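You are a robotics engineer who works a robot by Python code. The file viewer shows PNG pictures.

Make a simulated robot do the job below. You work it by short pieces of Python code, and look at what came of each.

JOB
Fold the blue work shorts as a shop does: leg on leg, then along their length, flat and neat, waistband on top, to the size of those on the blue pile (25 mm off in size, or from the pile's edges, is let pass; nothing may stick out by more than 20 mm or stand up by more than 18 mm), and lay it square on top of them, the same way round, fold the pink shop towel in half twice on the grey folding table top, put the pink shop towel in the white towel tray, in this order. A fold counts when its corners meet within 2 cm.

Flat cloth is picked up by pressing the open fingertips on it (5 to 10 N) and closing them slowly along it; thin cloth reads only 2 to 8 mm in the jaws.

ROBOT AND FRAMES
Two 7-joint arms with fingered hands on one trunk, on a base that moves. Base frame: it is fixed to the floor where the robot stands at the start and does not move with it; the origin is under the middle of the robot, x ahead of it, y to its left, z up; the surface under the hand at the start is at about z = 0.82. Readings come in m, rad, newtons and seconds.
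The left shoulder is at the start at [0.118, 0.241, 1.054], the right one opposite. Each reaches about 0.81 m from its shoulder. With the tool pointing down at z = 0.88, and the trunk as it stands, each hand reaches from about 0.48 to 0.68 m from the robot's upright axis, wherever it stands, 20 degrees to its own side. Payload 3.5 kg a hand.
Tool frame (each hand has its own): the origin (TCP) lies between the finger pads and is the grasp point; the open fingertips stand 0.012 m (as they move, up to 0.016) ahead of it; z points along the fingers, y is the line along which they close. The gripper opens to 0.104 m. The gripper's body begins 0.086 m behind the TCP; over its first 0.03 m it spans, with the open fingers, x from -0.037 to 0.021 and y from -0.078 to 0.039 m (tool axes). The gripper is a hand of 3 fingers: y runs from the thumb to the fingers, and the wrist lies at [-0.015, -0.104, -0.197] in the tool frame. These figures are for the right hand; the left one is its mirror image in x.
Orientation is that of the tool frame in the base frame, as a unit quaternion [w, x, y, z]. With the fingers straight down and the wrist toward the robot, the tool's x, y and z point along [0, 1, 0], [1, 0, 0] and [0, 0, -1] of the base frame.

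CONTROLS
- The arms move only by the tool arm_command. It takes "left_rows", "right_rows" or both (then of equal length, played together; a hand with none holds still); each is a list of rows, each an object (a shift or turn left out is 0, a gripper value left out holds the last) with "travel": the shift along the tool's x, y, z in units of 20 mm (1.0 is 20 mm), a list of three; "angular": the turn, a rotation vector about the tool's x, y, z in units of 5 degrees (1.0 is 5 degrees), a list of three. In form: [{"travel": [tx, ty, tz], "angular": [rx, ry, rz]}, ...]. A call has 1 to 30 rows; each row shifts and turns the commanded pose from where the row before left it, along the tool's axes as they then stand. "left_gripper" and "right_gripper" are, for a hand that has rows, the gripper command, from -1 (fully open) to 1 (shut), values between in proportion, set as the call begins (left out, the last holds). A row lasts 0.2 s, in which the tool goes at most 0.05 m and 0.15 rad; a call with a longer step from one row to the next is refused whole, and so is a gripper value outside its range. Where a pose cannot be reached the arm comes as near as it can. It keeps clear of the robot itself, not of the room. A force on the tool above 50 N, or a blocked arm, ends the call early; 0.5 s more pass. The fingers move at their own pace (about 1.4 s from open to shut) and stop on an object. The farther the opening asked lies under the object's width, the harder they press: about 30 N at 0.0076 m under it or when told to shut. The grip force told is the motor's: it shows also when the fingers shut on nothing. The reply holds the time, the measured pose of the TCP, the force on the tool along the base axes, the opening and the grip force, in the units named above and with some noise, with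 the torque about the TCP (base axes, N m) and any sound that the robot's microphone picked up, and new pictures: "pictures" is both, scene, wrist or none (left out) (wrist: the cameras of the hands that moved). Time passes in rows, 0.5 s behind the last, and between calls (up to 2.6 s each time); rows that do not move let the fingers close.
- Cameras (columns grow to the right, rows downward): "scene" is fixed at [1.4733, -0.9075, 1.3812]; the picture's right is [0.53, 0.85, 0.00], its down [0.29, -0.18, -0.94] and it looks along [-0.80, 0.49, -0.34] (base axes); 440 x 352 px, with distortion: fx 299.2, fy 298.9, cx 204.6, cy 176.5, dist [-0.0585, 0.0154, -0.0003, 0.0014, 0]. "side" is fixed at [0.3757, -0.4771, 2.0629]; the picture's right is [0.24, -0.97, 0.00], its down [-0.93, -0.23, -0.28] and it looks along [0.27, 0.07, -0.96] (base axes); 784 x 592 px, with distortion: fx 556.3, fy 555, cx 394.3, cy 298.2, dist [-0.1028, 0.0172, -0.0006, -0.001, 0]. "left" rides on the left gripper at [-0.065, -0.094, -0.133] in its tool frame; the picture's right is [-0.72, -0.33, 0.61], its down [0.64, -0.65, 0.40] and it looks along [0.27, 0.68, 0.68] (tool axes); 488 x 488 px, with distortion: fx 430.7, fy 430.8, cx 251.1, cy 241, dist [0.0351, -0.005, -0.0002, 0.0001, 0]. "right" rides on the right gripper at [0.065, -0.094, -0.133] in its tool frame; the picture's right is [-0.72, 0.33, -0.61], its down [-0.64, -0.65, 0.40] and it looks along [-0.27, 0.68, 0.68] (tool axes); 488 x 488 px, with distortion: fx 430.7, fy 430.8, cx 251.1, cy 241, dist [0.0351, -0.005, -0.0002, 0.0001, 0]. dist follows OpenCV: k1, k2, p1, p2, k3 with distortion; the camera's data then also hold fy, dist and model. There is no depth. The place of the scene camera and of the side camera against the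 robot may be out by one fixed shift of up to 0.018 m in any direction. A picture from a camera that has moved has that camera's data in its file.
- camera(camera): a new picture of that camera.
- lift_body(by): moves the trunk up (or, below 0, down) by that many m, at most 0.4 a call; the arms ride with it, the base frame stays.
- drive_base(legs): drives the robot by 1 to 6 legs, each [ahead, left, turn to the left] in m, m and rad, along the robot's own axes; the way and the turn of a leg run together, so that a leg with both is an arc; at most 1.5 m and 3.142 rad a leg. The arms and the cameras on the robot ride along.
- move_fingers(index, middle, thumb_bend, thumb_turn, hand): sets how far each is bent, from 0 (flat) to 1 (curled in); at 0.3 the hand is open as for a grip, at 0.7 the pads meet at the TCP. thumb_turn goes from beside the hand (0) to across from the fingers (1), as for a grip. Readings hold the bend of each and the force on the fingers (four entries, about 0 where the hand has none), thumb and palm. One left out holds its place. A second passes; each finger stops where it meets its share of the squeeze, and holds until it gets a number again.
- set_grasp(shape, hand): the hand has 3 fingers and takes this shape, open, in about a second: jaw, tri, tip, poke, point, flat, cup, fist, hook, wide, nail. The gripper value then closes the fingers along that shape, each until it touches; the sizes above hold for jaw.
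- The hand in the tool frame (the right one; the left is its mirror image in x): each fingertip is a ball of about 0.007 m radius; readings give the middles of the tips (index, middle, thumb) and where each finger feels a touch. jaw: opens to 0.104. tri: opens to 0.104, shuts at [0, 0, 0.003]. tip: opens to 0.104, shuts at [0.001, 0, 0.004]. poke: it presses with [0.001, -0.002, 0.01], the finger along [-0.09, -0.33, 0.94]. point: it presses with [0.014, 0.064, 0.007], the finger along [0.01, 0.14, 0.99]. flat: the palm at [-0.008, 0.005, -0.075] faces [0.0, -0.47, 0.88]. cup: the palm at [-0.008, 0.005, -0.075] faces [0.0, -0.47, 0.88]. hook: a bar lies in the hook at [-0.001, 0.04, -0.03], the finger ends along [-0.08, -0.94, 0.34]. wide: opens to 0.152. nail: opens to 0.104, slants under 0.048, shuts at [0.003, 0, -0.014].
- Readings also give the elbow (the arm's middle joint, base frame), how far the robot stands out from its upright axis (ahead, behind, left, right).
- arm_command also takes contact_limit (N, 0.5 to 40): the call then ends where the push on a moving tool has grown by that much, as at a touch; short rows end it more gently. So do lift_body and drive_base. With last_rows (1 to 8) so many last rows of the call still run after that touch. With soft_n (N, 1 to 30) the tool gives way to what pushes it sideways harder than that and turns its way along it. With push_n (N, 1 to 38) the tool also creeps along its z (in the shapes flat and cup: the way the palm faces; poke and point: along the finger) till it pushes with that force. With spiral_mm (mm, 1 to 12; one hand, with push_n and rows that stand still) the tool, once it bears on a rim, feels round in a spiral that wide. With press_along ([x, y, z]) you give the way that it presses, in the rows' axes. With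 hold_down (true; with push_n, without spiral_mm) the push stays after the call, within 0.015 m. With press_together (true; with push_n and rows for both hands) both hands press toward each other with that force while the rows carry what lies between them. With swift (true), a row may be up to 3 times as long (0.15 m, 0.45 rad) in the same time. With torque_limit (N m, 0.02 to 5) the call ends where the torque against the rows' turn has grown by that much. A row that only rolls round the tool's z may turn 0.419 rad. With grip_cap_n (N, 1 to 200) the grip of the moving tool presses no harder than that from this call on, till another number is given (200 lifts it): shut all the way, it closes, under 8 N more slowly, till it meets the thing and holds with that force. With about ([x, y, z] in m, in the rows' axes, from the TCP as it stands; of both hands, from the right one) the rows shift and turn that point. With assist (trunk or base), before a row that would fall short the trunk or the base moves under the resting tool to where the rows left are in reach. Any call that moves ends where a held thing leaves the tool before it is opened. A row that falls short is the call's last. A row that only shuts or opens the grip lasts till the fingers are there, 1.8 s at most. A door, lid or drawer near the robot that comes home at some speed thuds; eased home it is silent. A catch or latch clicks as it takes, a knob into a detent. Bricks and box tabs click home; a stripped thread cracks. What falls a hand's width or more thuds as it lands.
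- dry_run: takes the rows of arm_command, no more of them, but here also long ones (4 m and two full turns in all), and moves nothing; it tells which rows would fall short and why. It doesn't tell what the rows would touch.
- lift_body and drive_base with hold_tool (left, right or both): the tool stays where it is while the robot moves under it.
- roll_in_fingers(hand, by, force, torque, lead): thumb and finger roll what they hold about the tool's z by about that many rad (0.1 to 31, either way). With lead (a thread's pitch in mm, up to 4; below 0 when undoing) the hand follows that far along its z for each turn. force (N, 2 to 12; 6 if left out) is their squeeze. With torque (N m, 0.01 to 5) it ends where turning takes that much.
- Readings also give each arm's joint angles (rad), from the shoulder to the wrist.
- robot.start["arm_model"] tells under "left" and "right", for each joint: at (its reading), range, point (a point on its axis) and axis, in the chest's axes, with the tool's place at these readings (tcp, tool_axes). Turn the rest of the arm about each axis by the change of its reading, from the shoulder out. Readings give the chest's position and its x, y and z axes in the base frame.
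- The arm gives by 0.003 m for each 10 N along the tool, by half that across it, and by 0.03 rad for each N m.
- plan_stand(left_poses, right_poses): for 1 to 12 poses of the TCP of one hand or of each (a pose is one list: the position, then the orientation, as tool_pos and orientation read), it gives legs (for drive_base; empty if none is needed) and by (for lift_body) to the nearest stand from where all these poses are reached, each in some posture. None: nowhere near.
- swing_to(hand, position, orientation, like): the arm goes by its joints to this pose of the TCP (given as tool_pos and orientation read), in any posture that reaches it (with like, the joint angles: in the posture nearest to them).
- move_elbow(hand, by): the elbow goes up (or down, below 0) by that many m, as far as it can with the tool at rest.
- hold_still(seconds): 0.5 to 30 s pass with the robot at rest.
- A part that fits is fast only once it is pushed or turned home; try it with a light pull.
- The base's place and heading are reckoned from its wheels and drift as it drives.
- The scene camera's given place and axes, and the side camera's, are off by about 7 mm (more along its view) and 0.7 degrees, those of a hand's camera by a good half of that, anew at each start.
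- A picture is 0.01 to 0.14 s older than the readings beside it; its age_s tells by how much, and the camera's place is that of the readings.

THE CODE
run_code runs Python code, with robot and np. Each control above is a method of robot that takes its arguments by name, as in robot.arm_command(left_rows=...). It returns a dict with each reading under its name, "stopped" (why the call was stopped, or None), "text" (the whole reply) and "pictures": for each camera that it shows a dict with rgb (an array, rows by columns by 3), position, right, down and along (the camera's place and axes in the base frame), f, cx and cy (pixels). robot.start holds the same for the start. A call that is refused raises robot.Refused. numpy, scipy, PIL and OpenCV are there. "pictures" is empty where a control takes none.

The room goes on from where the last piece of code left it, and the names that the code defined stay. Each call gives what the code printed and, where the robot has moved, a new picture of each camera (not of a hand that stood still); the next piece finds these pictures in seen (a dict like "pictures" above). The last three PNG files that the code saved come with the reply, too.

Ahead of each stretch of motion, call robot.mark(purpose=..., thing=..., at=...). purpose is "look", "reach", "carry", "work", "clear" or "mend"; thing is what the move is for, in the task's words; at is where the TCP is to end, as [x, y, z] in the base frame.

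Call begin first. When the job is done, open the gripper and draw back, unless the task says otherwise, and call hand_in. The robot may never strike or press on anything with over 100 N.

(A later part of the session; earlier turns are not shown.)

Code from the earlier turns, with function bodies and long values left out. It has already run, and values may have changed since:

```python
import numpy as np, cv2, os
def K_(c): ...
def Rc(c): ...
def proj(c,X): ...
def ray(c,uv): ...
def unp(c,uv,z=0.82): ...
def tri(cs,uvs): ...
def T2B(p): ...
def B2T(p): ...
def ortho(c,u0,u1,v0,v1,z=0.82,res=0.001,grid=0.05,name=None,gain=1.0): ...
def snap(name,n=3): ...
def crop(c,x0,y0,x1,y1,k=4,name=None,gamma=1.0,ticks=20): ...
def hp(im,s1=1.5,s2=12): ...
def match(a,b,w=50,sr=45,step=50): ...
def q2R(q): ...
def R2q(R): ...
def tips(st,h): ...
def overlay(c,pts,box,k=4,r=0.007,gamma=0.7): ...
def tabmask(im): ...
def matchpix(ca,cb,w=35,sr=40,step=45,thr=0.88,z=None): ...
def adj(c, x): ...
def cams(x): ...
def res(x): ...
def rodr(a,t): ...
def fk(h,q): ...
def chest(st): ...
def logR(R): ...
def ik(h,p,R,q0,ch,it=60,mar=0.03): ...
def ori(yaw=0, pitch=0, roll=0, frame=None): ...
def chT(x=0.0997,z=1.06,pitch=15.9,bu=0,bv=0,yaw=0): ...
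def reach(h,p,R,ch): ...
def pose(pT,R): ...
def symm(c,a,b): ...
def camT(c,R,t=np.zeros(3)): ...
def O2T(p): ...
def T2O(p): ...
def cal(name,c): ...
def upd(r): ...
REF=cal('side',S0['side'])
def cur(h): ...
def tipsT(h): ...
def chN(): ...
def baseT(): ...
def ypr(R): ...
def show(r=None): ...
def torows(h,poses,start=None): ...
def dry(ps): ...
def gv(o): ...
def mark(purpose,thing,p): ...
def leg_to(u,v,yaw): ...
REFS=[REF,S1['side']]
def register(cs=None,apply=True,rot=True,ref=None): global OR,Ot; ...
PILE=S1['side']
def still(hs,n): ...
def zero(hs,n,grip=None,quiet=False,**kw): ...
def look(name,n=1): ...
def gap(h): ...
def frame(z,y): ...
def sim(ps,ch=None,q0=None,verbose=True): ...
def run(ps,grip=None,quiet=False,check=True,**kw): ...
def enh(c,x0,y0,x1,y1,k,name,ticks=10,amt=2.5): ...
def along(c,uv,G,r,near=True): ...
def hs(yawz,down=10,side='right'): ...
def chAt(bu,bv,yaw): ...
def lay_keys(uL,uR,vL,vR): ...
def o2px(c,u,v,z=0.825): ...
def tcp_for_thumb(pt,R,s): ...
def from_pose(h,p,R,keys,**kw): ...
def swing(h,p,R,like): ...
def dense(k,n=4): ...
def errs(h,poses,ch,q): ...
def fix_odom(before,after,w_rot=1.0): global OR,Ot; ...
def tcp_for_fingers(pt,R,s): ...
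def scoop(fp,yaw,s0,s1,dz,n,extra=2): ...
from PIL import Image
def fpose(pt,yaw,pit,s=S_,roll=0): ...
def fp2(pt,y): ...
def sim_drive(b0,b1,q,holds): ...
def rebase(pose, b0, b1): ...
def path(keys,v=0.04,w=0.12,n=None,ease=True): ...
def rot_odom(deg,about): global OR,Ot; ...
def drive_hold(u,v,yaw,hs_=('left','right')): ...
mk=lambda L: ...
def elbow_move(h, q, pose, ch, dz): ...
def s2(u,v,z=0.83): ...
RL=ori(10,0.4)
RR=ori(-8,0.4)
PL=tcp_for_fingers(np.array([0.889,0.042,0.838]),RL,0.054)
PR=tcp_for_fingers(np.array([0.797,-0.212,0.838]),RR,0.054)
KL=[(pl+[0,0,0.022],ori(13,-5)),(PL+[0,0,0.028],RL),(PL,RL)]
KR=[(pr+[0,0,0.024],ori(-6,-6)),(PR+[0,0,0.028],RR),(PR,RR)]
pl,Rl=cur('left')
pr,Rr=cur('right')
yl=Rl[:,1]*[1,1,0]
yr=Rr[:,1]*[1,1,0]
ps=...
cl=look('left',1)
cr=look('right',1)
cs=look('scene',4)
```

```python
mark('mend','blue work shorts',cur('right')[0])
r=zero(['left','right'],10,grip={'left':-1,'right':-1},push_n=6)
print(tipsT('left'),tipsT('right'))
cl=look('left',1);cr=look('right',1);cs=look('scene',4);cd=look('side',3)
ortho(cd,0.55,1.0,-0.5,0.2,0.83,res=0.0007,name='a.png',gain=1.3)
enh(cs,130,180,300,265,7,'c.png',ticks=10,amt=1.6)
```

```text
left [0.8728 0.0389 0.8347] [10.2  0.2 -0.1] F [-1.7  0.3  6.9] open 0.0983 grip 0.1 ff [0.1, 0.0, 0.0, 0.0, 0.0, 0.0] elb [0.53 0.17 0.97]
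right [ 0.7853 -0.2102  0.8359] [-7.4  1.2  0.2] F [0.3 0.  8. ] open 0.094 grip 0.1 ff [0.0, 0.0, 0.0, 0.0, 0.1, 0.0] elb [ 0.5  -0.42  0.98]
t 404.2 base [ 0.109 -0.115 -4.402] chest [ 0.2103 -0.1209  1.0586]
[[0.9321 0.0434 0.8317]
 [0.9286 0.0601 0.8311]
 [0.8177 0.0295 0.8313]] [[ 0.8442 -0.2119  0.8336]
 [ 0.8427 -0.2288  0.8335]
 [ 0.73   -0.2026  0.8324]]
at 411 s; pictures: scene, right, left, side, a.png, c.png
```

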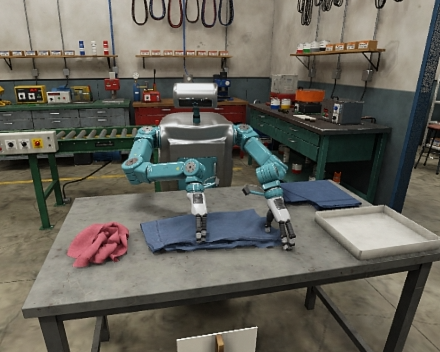

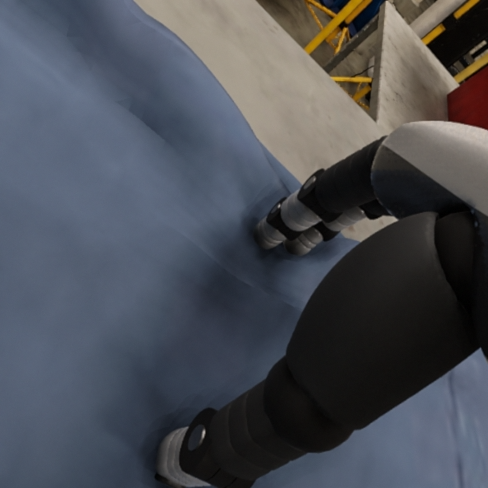

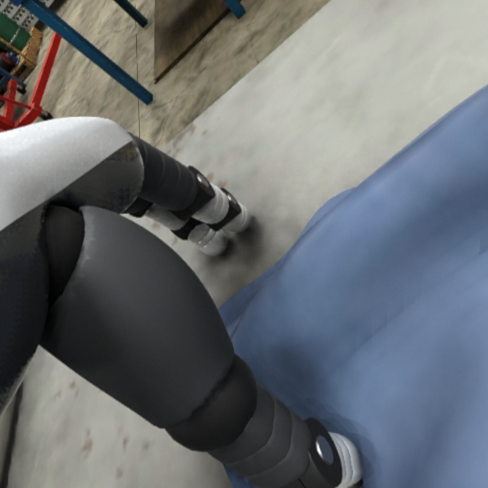

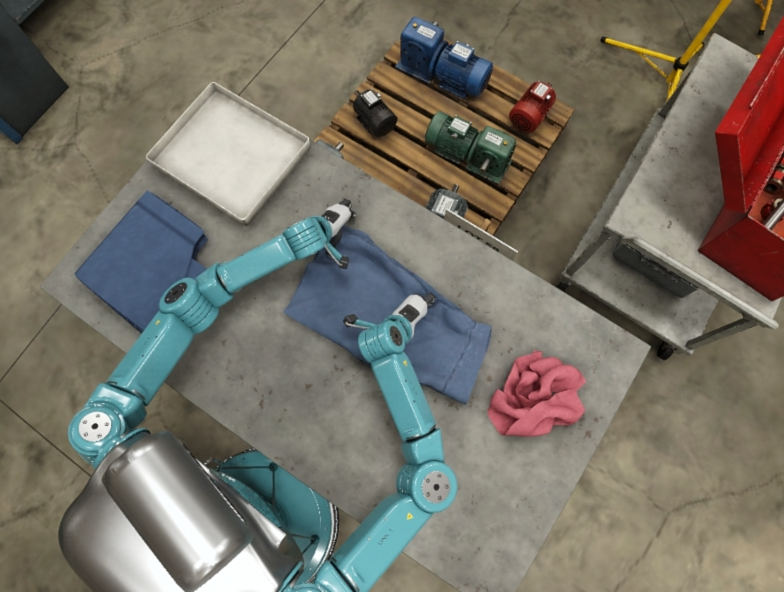

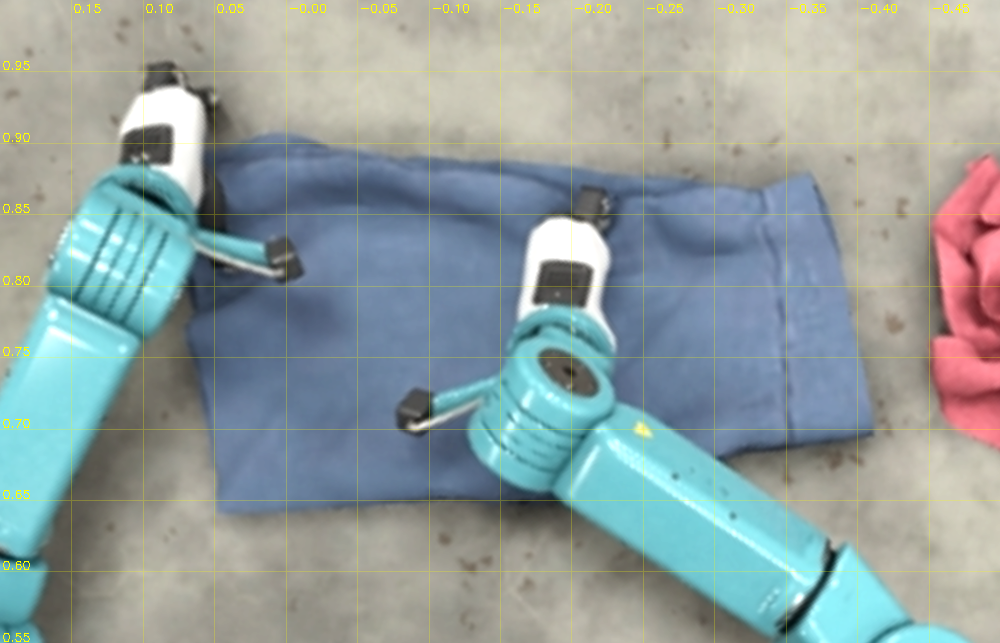

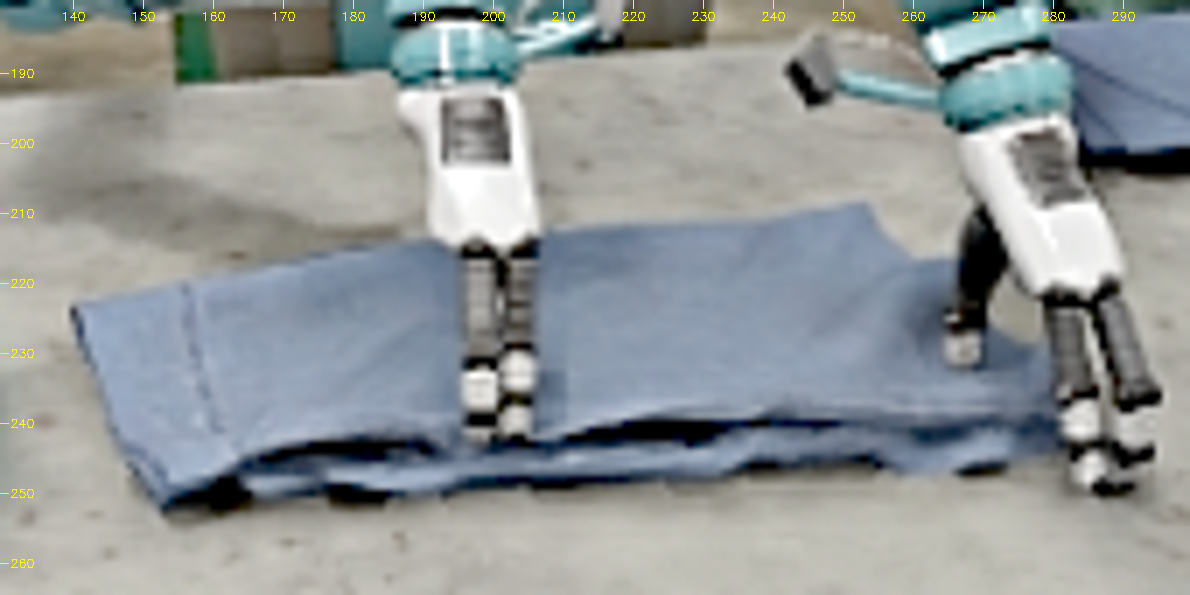

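```python
pl,Rl=cur('left');pr,Rr=cur('right')
KL=[(pl+[0,0,0.03],Rl),((0.81,-0.04,0.91),ori(20,1)),((0.768,-0.15,0.895),ori(30,0.8))]
KR=[(pr+[0,0,0.035],Rr),((0.68,-0.36,0.95),ori(10,10)),((0.58,-0.48,0.97),ori(22,20))]
ps=path({'left':KL,'right':KR},v=0.035)
o=sim(ps);
mark('reach','blue work shorts',KL[-1][0])
r=run(ps)
cl=look('left',2);cs=look('scene',6);cd=look('side',4)
ortho(cd,0.55,1.0,-0.5,0.2,0.83,res=0.0007,name='a.png',gain=1.3)
enh(cs,130,180,300,265,7,'c.png',ticks=10,amt=1.6)
```

```text
sim left err 0.0003 lowest joint over table 0.973 q [ 1.6  -0.12 -0.99  1.12  0.32 -1.93  1.37] elbow [0.53 0.04 0.99]
sim right err 0.0002 lowest joint over table 0.993 q [ 1.33  1.73 -0.84  2.26  1.63 -0.69  0.17] elbow [ 0.18 -0.66  1.08]
left [ 0.7687 -0.1508  0.8868] [29.9  1.4 -0.4] F [0.4 1.  0.1] open 0.0976 grip 0.1 ff [0.0, 0.0, 0.0, 0.0, 0.1, 0.1] elb [0.54 0.06 1.02]
right [ 0.5809 -0.479   0.9675] [21.7 19.2  0.5] F [ 0.2 -0.3  0.1] open 0.0982 grip 0.1 ff [0.0, 0.0, 0.0, 0.0, 0.0, 0.0] elb [ 0.18 -0.66  1.08]
t 415.7 base [ 0.109 -0.115 -4.402] chest [ 0.2098 -0.1198  1.0589]
at 424 s; pictures: scene, right, left, side, a.png, c.png
```

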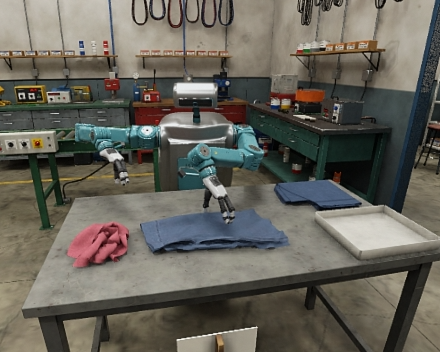

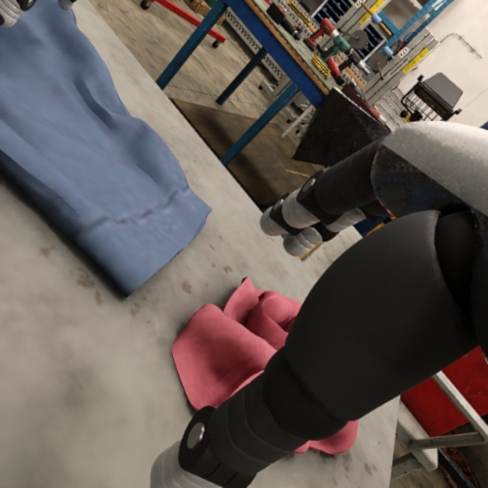

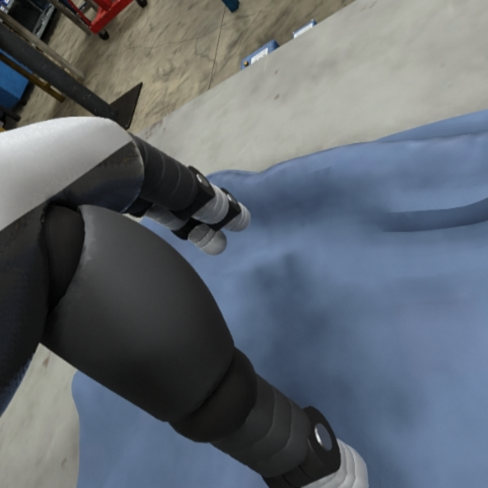

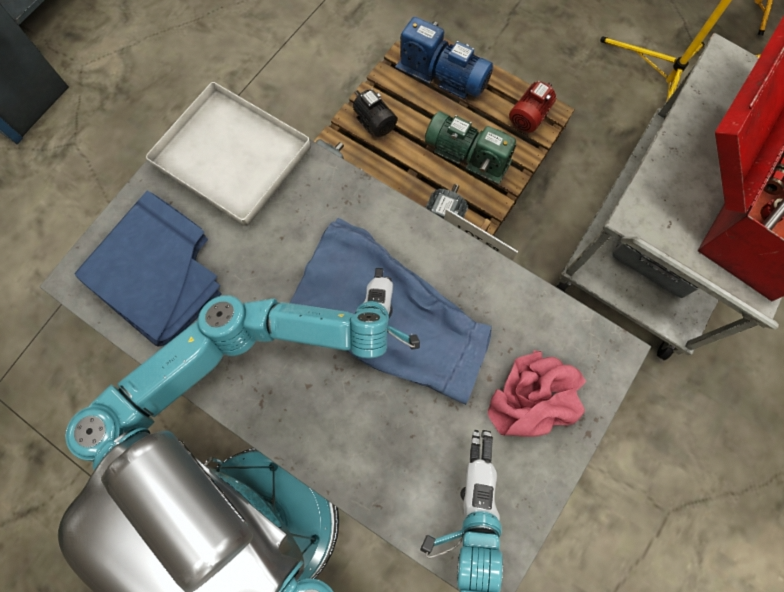

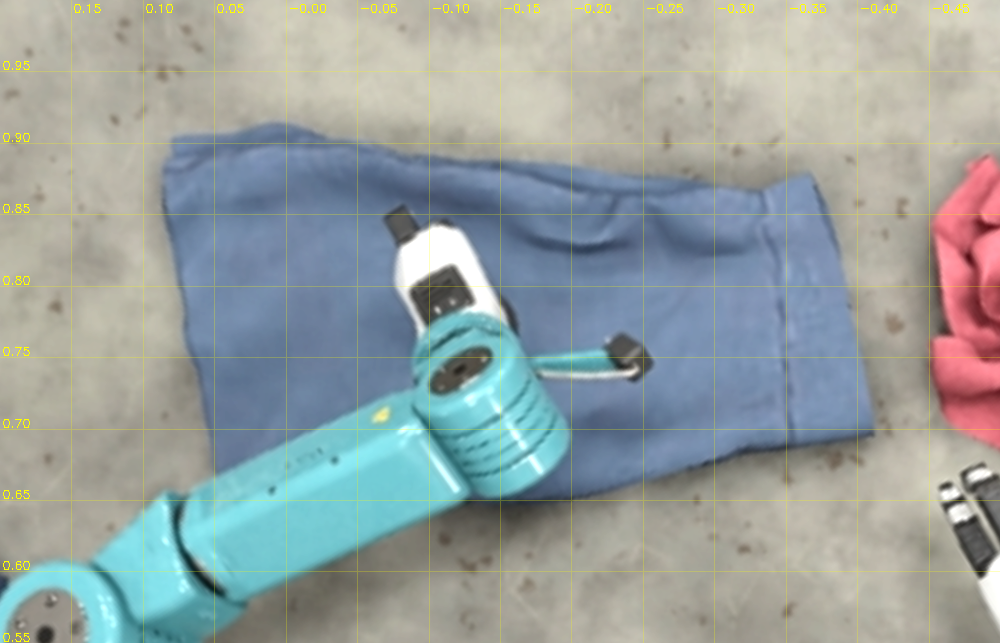

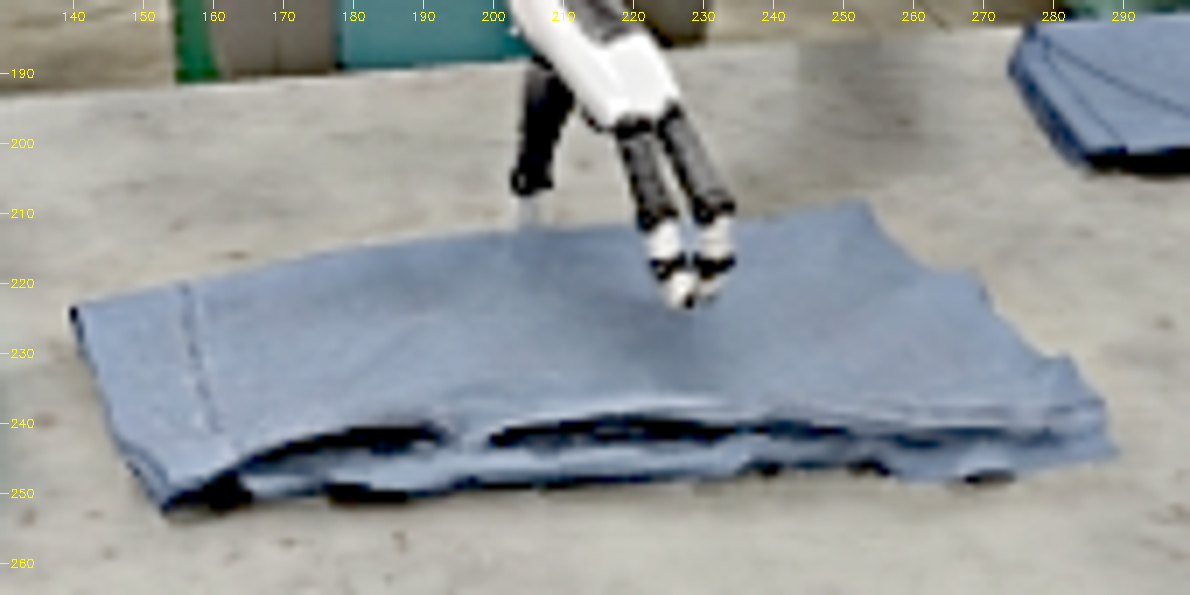

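```python
ps=path({'left':[((0.769,-0.151,0.840),ori(30,0.6))]},v=0.02)
o=sim(ps)
K=[((0.715,-0.115,0.836),ori(-5,0.6)),((0.66,-0.08,0.836),ori(-38,0.6))]
K2=[((0.61,-0.056,0.836),ori(-65,0.6)),((0.56,-0.047,0.836),ori(-71,0.6))]
sim({'left':dense([ps['left'][-1]]+K+K2)},None,o)
mark('work','blue work shorts',K2[-1][0])
r=run(ps,quiet=True)
r=zero(['left'],4,push_n=8)
print(tipsT('left'))
z_=cur('left')[0][2]
ps=path({'left':[((a[0],a[1],z_),b) for a,b in K]},v=0.014,w=0.075)
r=run(ps,push_n=8)
print(tipsT('left'))
cs=look('scene',4);cd=look('side',4)
ortho(cd,0.3,1.0,-0.45,0.25,0.83,res=0.0007,name='a.png',gain=1.3)
enh(cs,130,180,300,265,7,'c.png',ticks=10,amt=1.6)
```

```text
sim left err 0.0003 lowest joint over table 1.001 q [ 1.65 -0.05 -1.3   1.1   0.59 -1.77  1.58] elbow [0.54 0.05 1.  ]
sim left err 0.0001 lowest joint over table 0.978 q [ 1.49  0.9  -1.24  2.26  1.33 -1.09  0.16] elbow [0.46 0.32 0.99]
left [ 0.7704 -0.1504  0.834 ] [29.8  1.1  0.1] F [-0.1 -0.1  8.1] open 0.098 grip 0.0 ff [0.1, 0.0, 0.1, 0.0, 0.0, 0.0] elb [0.54 0.06 1.02]
right [ 0.5805 -0.4791  0.9674] [21.5 19.1  0.6] F [0.2 0.2 0.2] open 0.0982 grip 0.1 ff [0.1, 0.1, 0.0, 0.0, 0.0, 0.0] elb [ 0.18 -0.66  1.08]
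t 429.0 base [ 0.109 -0.115 -4.402] chest [ 0.2106 -0.1215  1.0579]
[[ 0.8248 -0.1262  0.832 ]
 [ 0.8159 -0.1116  0.8314]
 [ 0.7187 -0.1807  0.8319]]
left [ 0.6602 -0.0816  0.8325] [-37.5   1.   -0.4] F [ 1.7 -0.1  8.1] open 0.0911 grip 0.0 ff [0.0, 0.1, 0.0, 0.0, 0.0, 0.0] elb [0.51 0.27 1.01]
right [ 0.5807 -0.4792  0.9675] [21.5 19.1  0.6] F [-0.2  0.8 -1.1] open 0.0982 grip 0.0 ff [0.0, 0.1, 0.1, 0.0, 0.0, 0.1] elb [ 0.18 -0.66  1.08]
t 433.8 base [ 0.109 -0.115 -4.402] chest [ 0.2108 -0.1216  1.0578]
[[ 0.7025 -0.1215  0.8307]
 [ 0.7136 -0.1085  0.8296]
 [ 0.617  -0.0502  0.8297]]
at 440 s; pictures: scene, left, side, a.png, c.png
```

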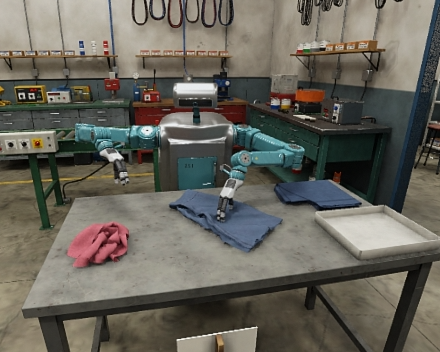

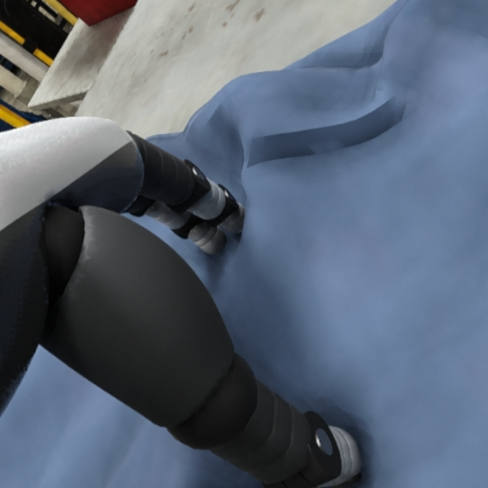

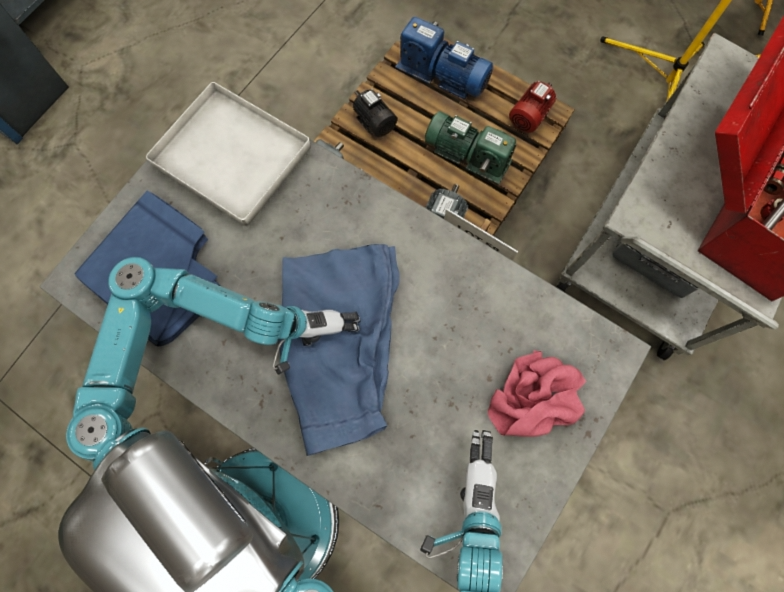

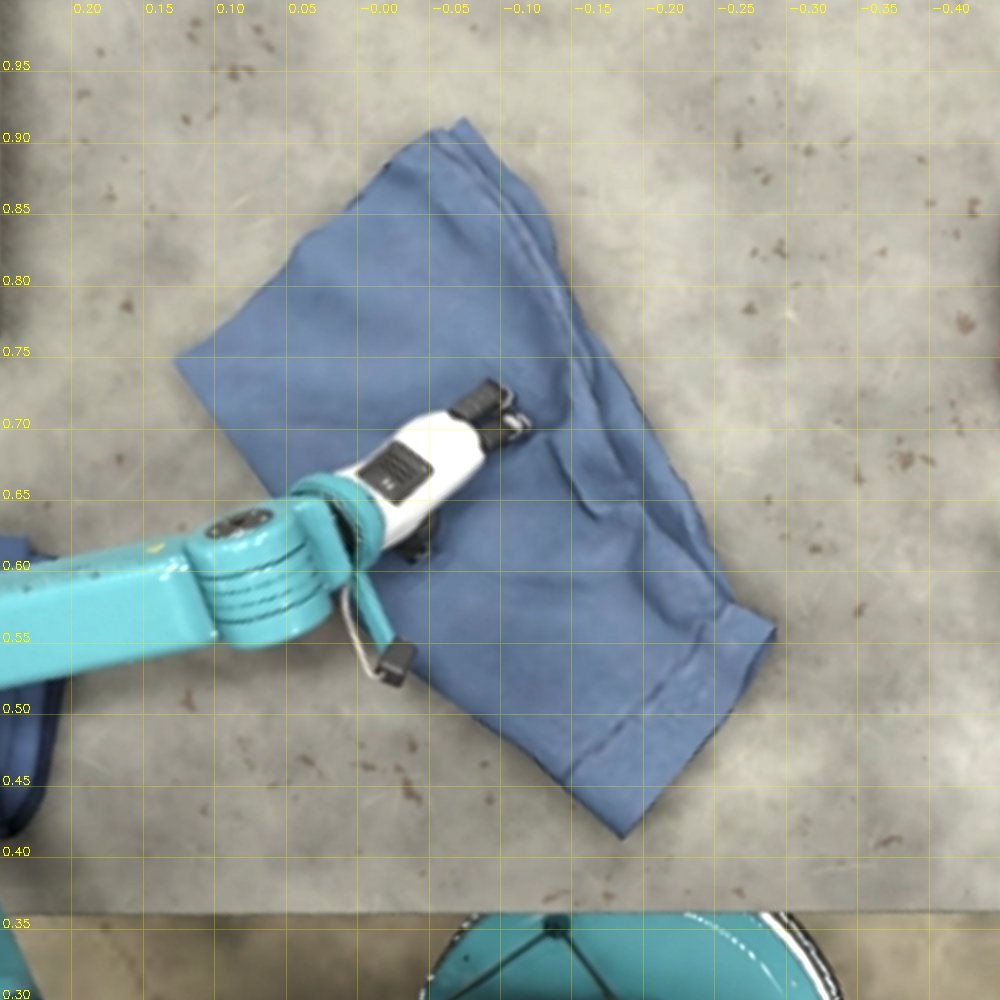

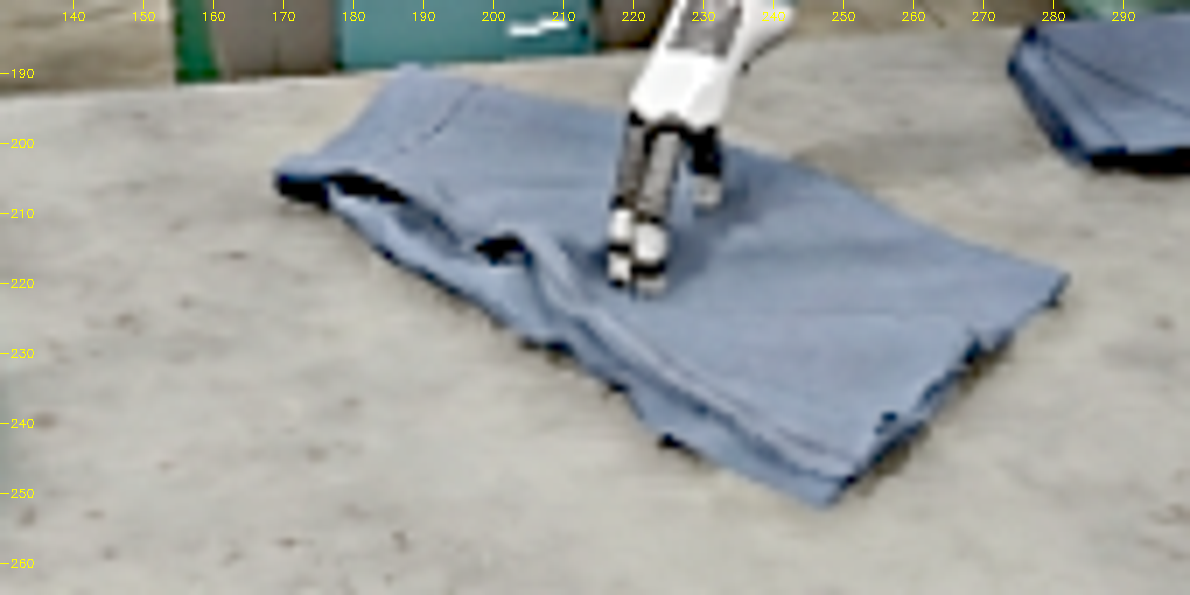

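```python
z_=cur('left')[0][2]
K2=[((0.63,-0.074,z_),ori(-66,0.8)),((0.60,-0.069,z_),ori(-89,0.8))]
ps=path({'left':K2},v=0.012,w=0.07)
sim(ps)
r=run(ps,push_n=8)
print(tipsT('left'))
cs=look('scene',4);cd=look('side',4)
ortho(cd,0.3,1.0,-0.45,0.25,0.83,res=0.0007,name='a.png',gain=1.3)
enh(cs,130,170,300,255,7,'c.png',ticks=10,amt=1.6)
```

```text
sim left err 0.0002 lowest joint over table 1.008 q [ 1.64  0.78 -1.39  1.95  1.68 -1.03 -0.38] elbow [0.49 0.29 1.01]
left [ 0.6003 -0.0678  0.834 ] [-88.8   1.1  -0.1] F [ 1.  -1.1  9. ] open 0.0906 grip 0.1 ff [0.1, 0.1, 0.0, 0.1, 0.0, 0.1] elb [0.49 0.29 1.  ]
right [ 0.5806 -0.4791  0.9676] [21.5 19.1  0.6] F [-0.1 -0.   0.1] open 0.0982 grip 0.1 ff [0.0, 0.0, 0.0, 0.0, 0.0, 0.1] elb [ 0.18 -0.66  1.08]
t 445.5 base [ 0.109 -0.115 -4.402] chest [ 0.2108 -0.1216  1.0578]
[[ 0.5958 -0.1177  0.8307]
 [ 0.6123 -0.1252  0.8305]
 [ 0.5993 -0.0139  0.8313]]
at 452 s; pictures: scene, left, side, a.png, c.png
```

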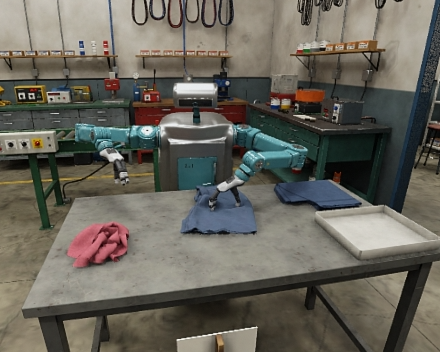

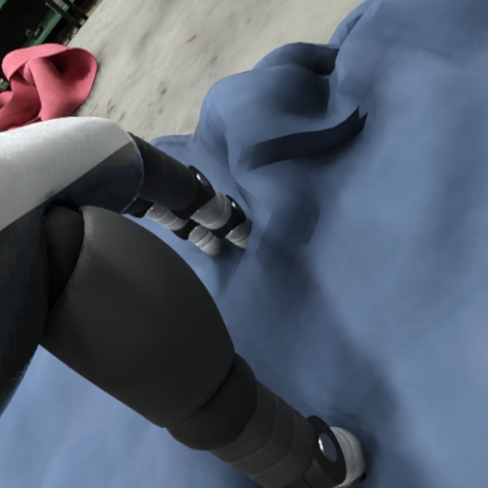

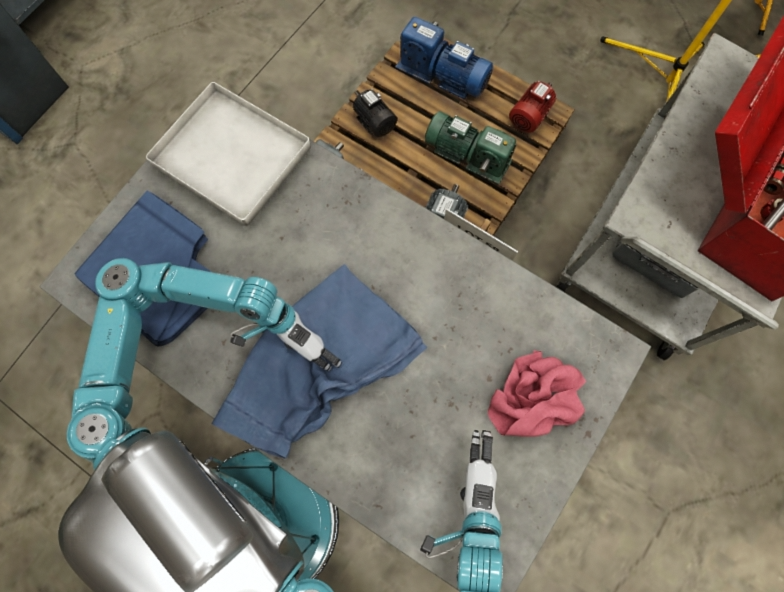

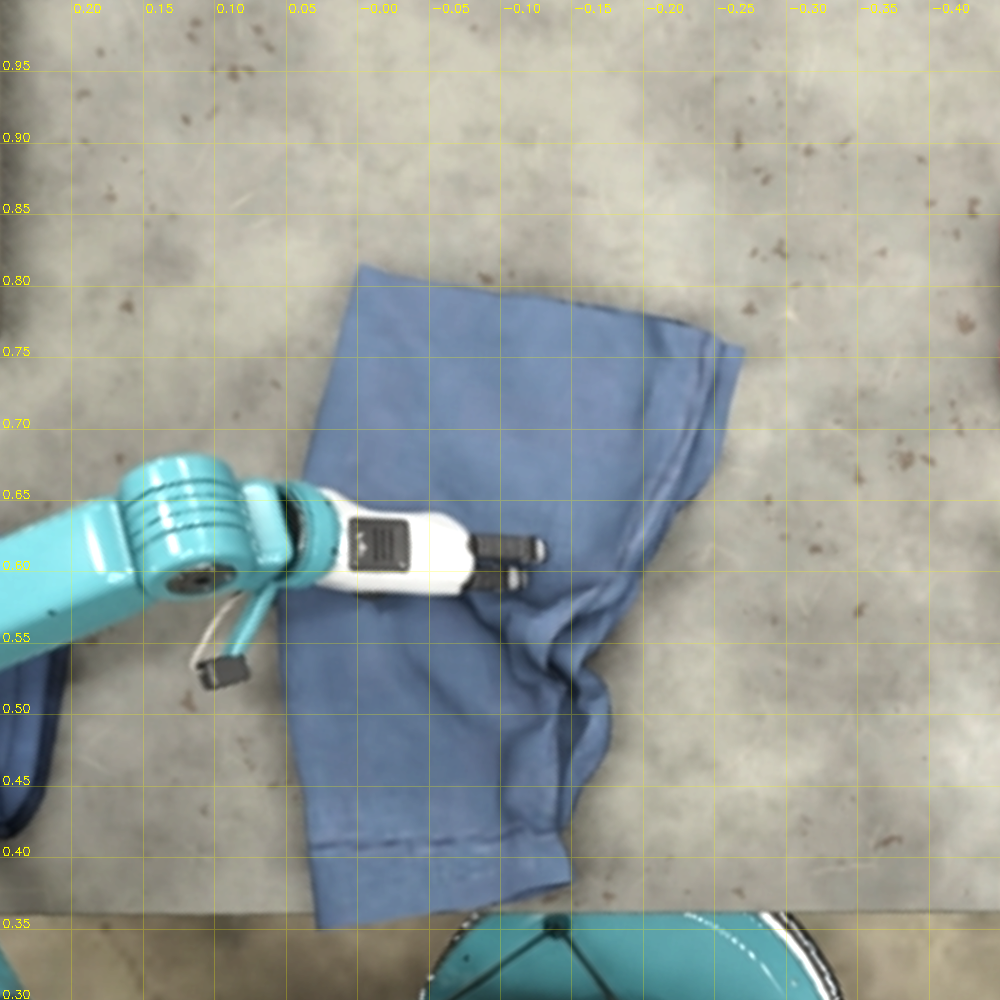

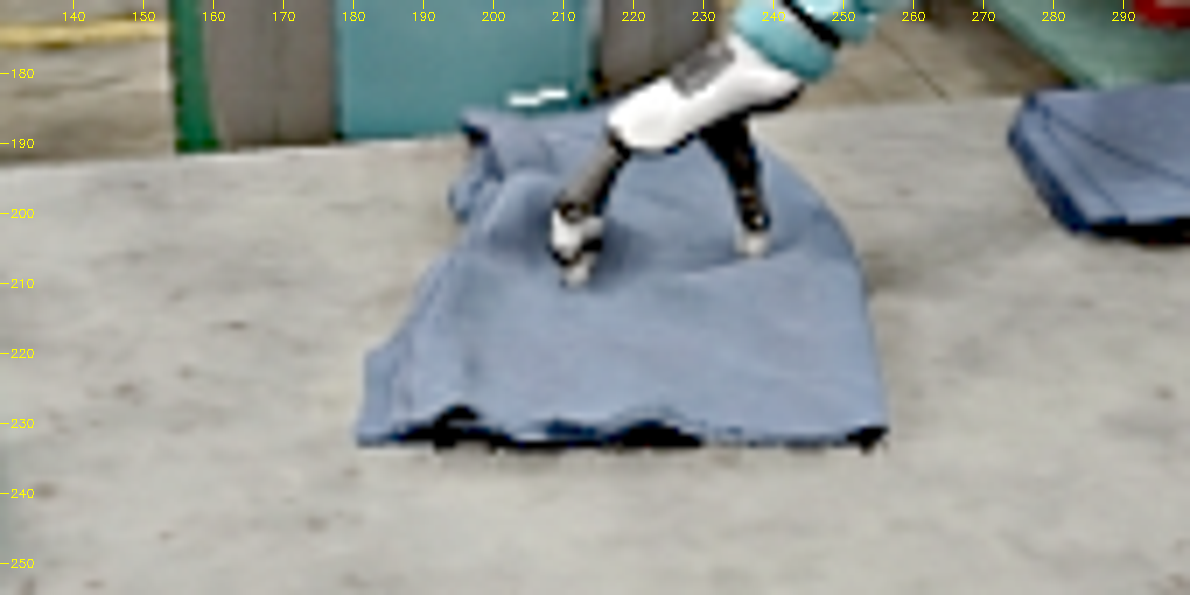

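```python
print(type(PILE),type(REF),len(REFS))
cP=PILE if isinstance(PILE,dict) and 'rgb' in PILE else REFS[-1]
ortho(cP,0.38,0.75,0.15,0.57,0.85,res=0.0004,grid=0.02,name='a.png',gain=1.4)
cs=look('scene',10)
enh(cs,265,172,370,215,11,'b.png',ticks=5,amt=1.8)
enh(cP,65,180,230,355,7,'c.png',ticks=10,amt=2.2)
```

```text
<class 'dict'> <class 'dict'> 2
at 460 s; pictures: a.png, b.png, c.png
```

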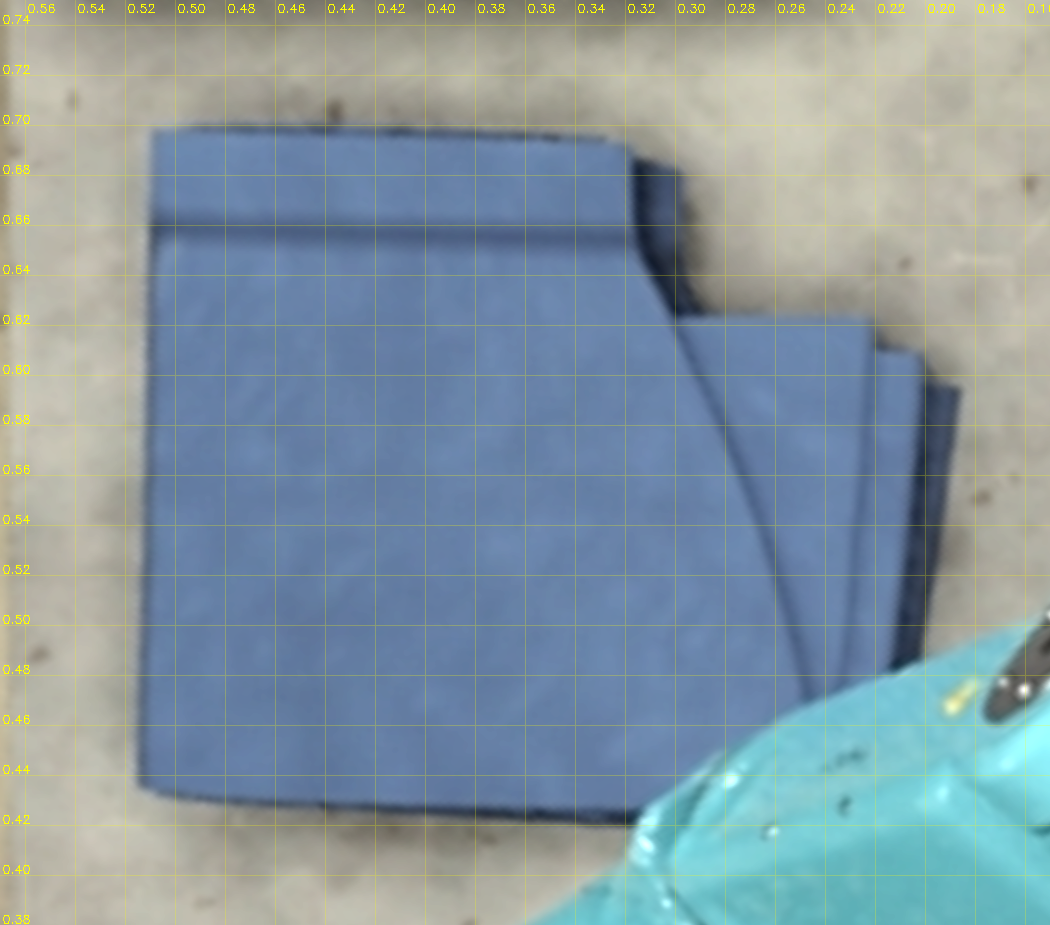

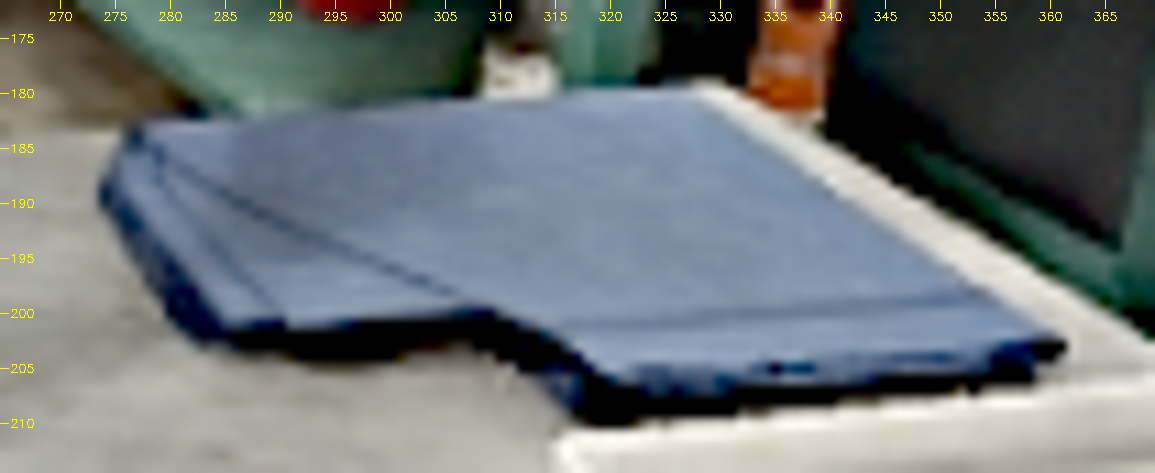

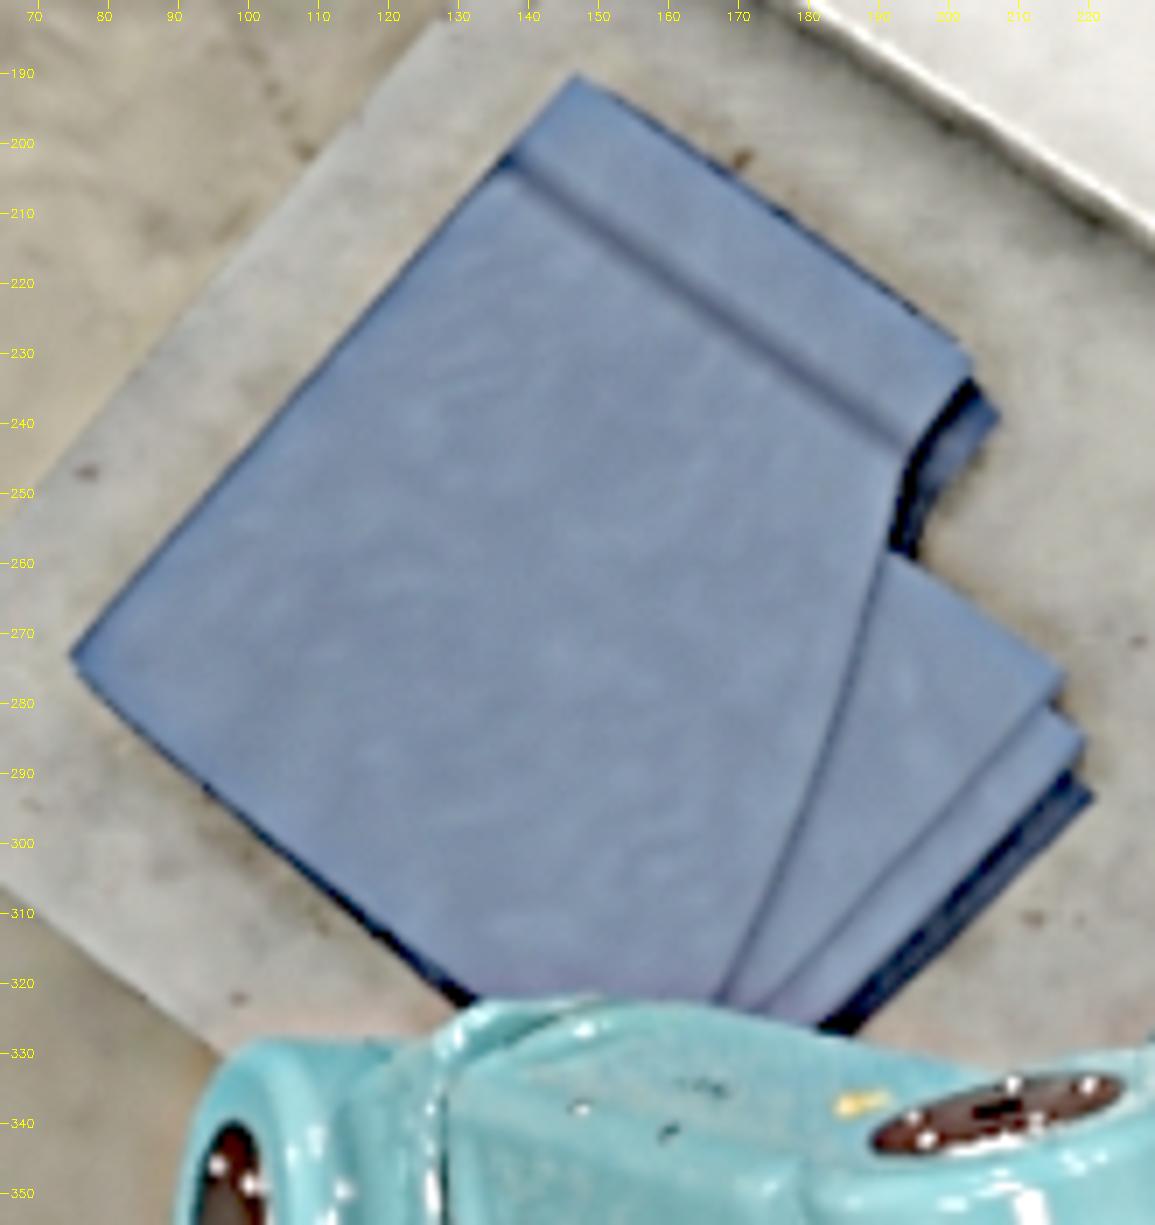

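```python
b3=(-0.16,-0.06,0)
preL=fpose((0.405,0.0,0.935),-22,32);preR=fpose((0.43,-0.12,0.935),22,32)
sL=rebase(preL,b3,baseT());sR=rebase(preR,b3,baseT());print(sL[0],sR[0])
pl,Rl=cur('left');pr,Rr=cur('right')
ps=path({'left':[(pl+[0,0,0.035],Rl),sL],'right':[(pr*0.7+sR[0]*0.3+[0.02,0,0],ori(20,22)),sR]},v=0.035)
o=sim(ps);dry(ps)
ch=chAt(*b3)
def mirror_keys(L,vl,vr):
    return {'left':[((u_,vl,z_),ori(-y_,p_)) for u_,z_,y_,p_ in L],'right':[((u_,vr,z_),ori(y_,p_)) for u_,z_,y_,p_ in L]}
S={'left':[preL,fpose((0.405,0,0.83),-22,32),fpose((0.368,0,0.83),-22,32)],'right':[preR,fpose((0.43,-0.12,0.83),22,32),fpose((0.368,-0.12,0.83),22,32)]}
o=sim({h:dense(S[h]) for h in S},ch,o)
for L in [[(0.32,0.818,22,62),(0.343,0.826,22,62)],[(0.35,0.90,22,50),(0.35,1.0,22,35)],[(0.30,1.06,25,20)],[(0.42,1.07,20,15),(0.52,1.0,15,5)],[(0.59,0.86,12,-5)]]:
    k=mirror_keys(L,0.003,-0.122);S={h:[S[h][-1]]+k[h] for h in S};print(L)
    o=sim({h:dense(S[h],6) for h in S},ch,o)
```

```text
[ 0.6295 -0.075   0.9069] [ 0.6422 -0.2358  0.9069]
sim left err 0.0007 lowest joint over table 0.961 q [ 1.41  0.8  -1.27  2.5   0.24 -1.36  1.23] elbow [0.47 0.3  0.96]
sim right err 0.0003 lowest joint over table 0.923 q [ 1.22  0.74 -1.04  2.42  0.26 -1.33  1.04] elbow [ 0.4  -0.56  0.92]
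dry: 20 rows; every row is in reach
left fingertips at the last pose, as now bent (base frame): [[0.589, -0.321, 0.923], [0.607, -0.315, 0.929], [0.53, -0.251, 0.873]]
right fingertips at the last pose, as now bent (base frame): [[0.572, -0.436, 0.935], [0.573, -0.453, 0.936], [0.472, -0.438, 0.874]]
sim left err 0.0003 lowest joint over table 9 q [ 1.1   0.83 -1.44  2.46 -0.23 -1.25  1.33] elbow [0.12 0.38 0.9 ]
sim right err 0.0 lowest joint over table 9 q [ 0.86  0.79 -1.2   2.46 -0.21 -1.21  1.14] elbow [ 0.09 -0.5   0.87]
[(0.32, 0.818, 22, 62), (0.343, 0.826, 22, 62)]
sim left err 0.0 lowest joint over table 9 q [ 0.88  0.78 -1.48  2.24 -1.11 -1.08  1.71] elbow [0.09 0.37 0.86]
sim right err 0.0 lowest joint over table 9 q [ 0.62  0.73 -1.18  2.24 -1.13 -0.89  1.6 ] elbow [ 0.05 -0.48  0.83]
[(0.35, 0.9, 22, 50), (0.35, 1.0, 22, 35)]
sim left err 0.0127 lowest joint over table 9 q [ 1.55  0.67 -1.05  2.5   0.48 -1.54  1.15] elbow [0.2  0.35 0.99]
sim right err 0.0123 lowest joint over table 9 q [ 1.51  0.64 -1.    2.5   0.47 -1.57  1.12] elbow [ 0.2  -0.46  0.98]
[(0.3, 1.06, 25, 20)]
sim left err 0.0 lowest joint over table 9 q [ 1.83  0.54 -0.85  2.37  1.08 -1.79  1.13] elbow [0.22 0.32 1.07]
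sim right err 0.0 lowest joint over table 9 q [ 1.79  0.51 -0.81  2.37  1.05 -1.84  1.11] elbow [ 0.23 -0.43  1.06]
[(0.42, 1.07, 20, 15), (0.52, 1.0, 15, 5)]
sim left err 0.0 lowest joint over table 1.098 q [ 1.82  0.29 -1.05  1.35  0.94 -1.49  0.64] elbow [0.25 0.24 1.06]
sim right err 0.0 lowest joint over table 1.093 q [ 1.8   0.27 -1.01  1.34  0.91 -1.51  0.63] elbow [ 0.25 -0.36  1.05]
[(0.59, 0.86, 12, -5)]
sim left err 0.0001 lowest joint over table 1.037 q [ 1.75 -0.01 -1.12  0.58  0.95 -1.19  0.34] elbow [0.26 0.15 1.04]
sim right err 0.0001 lowest joint over table 1.035 q [ 1.74 -0.01 -1.08  0.58  0.91 -1.2   0.33] elbow [ 0.26 -0.27  1.03]
at 462 s; pictures: scene, side
```

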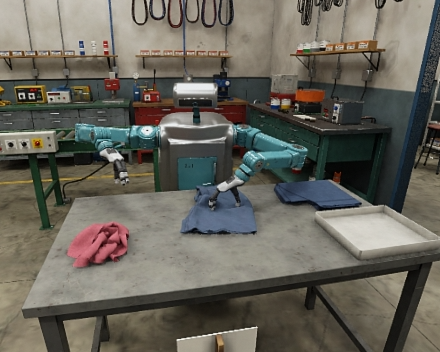

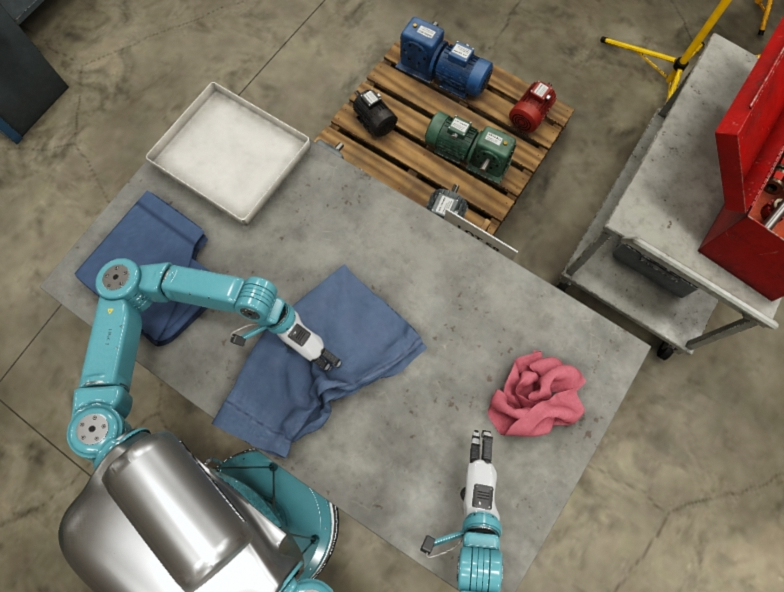

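```python
b3=(-0.18,-0.06,0)
sL=rebase(preL,b3,baseT());sR=rebase(preR,b3,baseT())
ps=path({'left':[(pl+[0,0,0.04],Rl),sL],'right':[(pr*0.7+sR[0]*0.3+[0.02,0,0],ori(20,22)),sR]},v=0.035)
o=sim(ps)
mark('reach','blue work shorts',preR[0])
r=run(ps,quiet=True)
cd0=look('side',4)
r=upd(robot.drive_base(legs=[leg_to(*b3)]));show(r)
cl=look('left',2);cr=look('right',2);cs=look('scene',4);cd=look('side',6)
register([cl,cr],apply=False)
im=overlay(cd,list(tipsT('left'))+list(tipsT('right')),(190,360,350,520),6);Image.fromarray(im).save('a.png')
ortho(cd,0.25,0.9,-0.35,0.2,0.83,res=0.0007,name='b.png',gain=1.3)
```

```text
sim left err 0.0003 lowest joint over table 0.963 q [ 1.41  0.8  -1.25  2.43  0.26 -1.3   1.21] elbow [0.47 0.3  0.96]
sim right err 0.0003 lowest joint over table 0.923 q [ 1.22  0.73 -1.02  2.35  0.28 -1.27  1.01] elbow [ 0.4  -0.56  0.92]
left [0.3565 0.0148 0.9024] [-22.8  31.2   0.3] F [ 0.4  0.5 -0.5] open 0.1014 grip 0.0 ff [0.0, 0.0, 0.0, 0.0, 0.0, 0.1] elb [0.15 0.38 0.96]
right [ 0.3829 -0.144   0.9095] [21.9 31.9 -0. ] F [1.1 0.3 0. ] open 0.0982 grip 0.1 ff [0.1, 0.0, 0.0, 0.0, 0.1, 0.0] elb [ 0.15 -0.49  0.93]
t 473.9 base [-0.176 -0.062  0.124] chest [-0.0752 -0.0601  1.0591]
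register 32 [0.0101 0.0096 0.0091] rms 0.004244621647737105
at 485 s; pictures: scene, right, left, side, a.png, b.png
```

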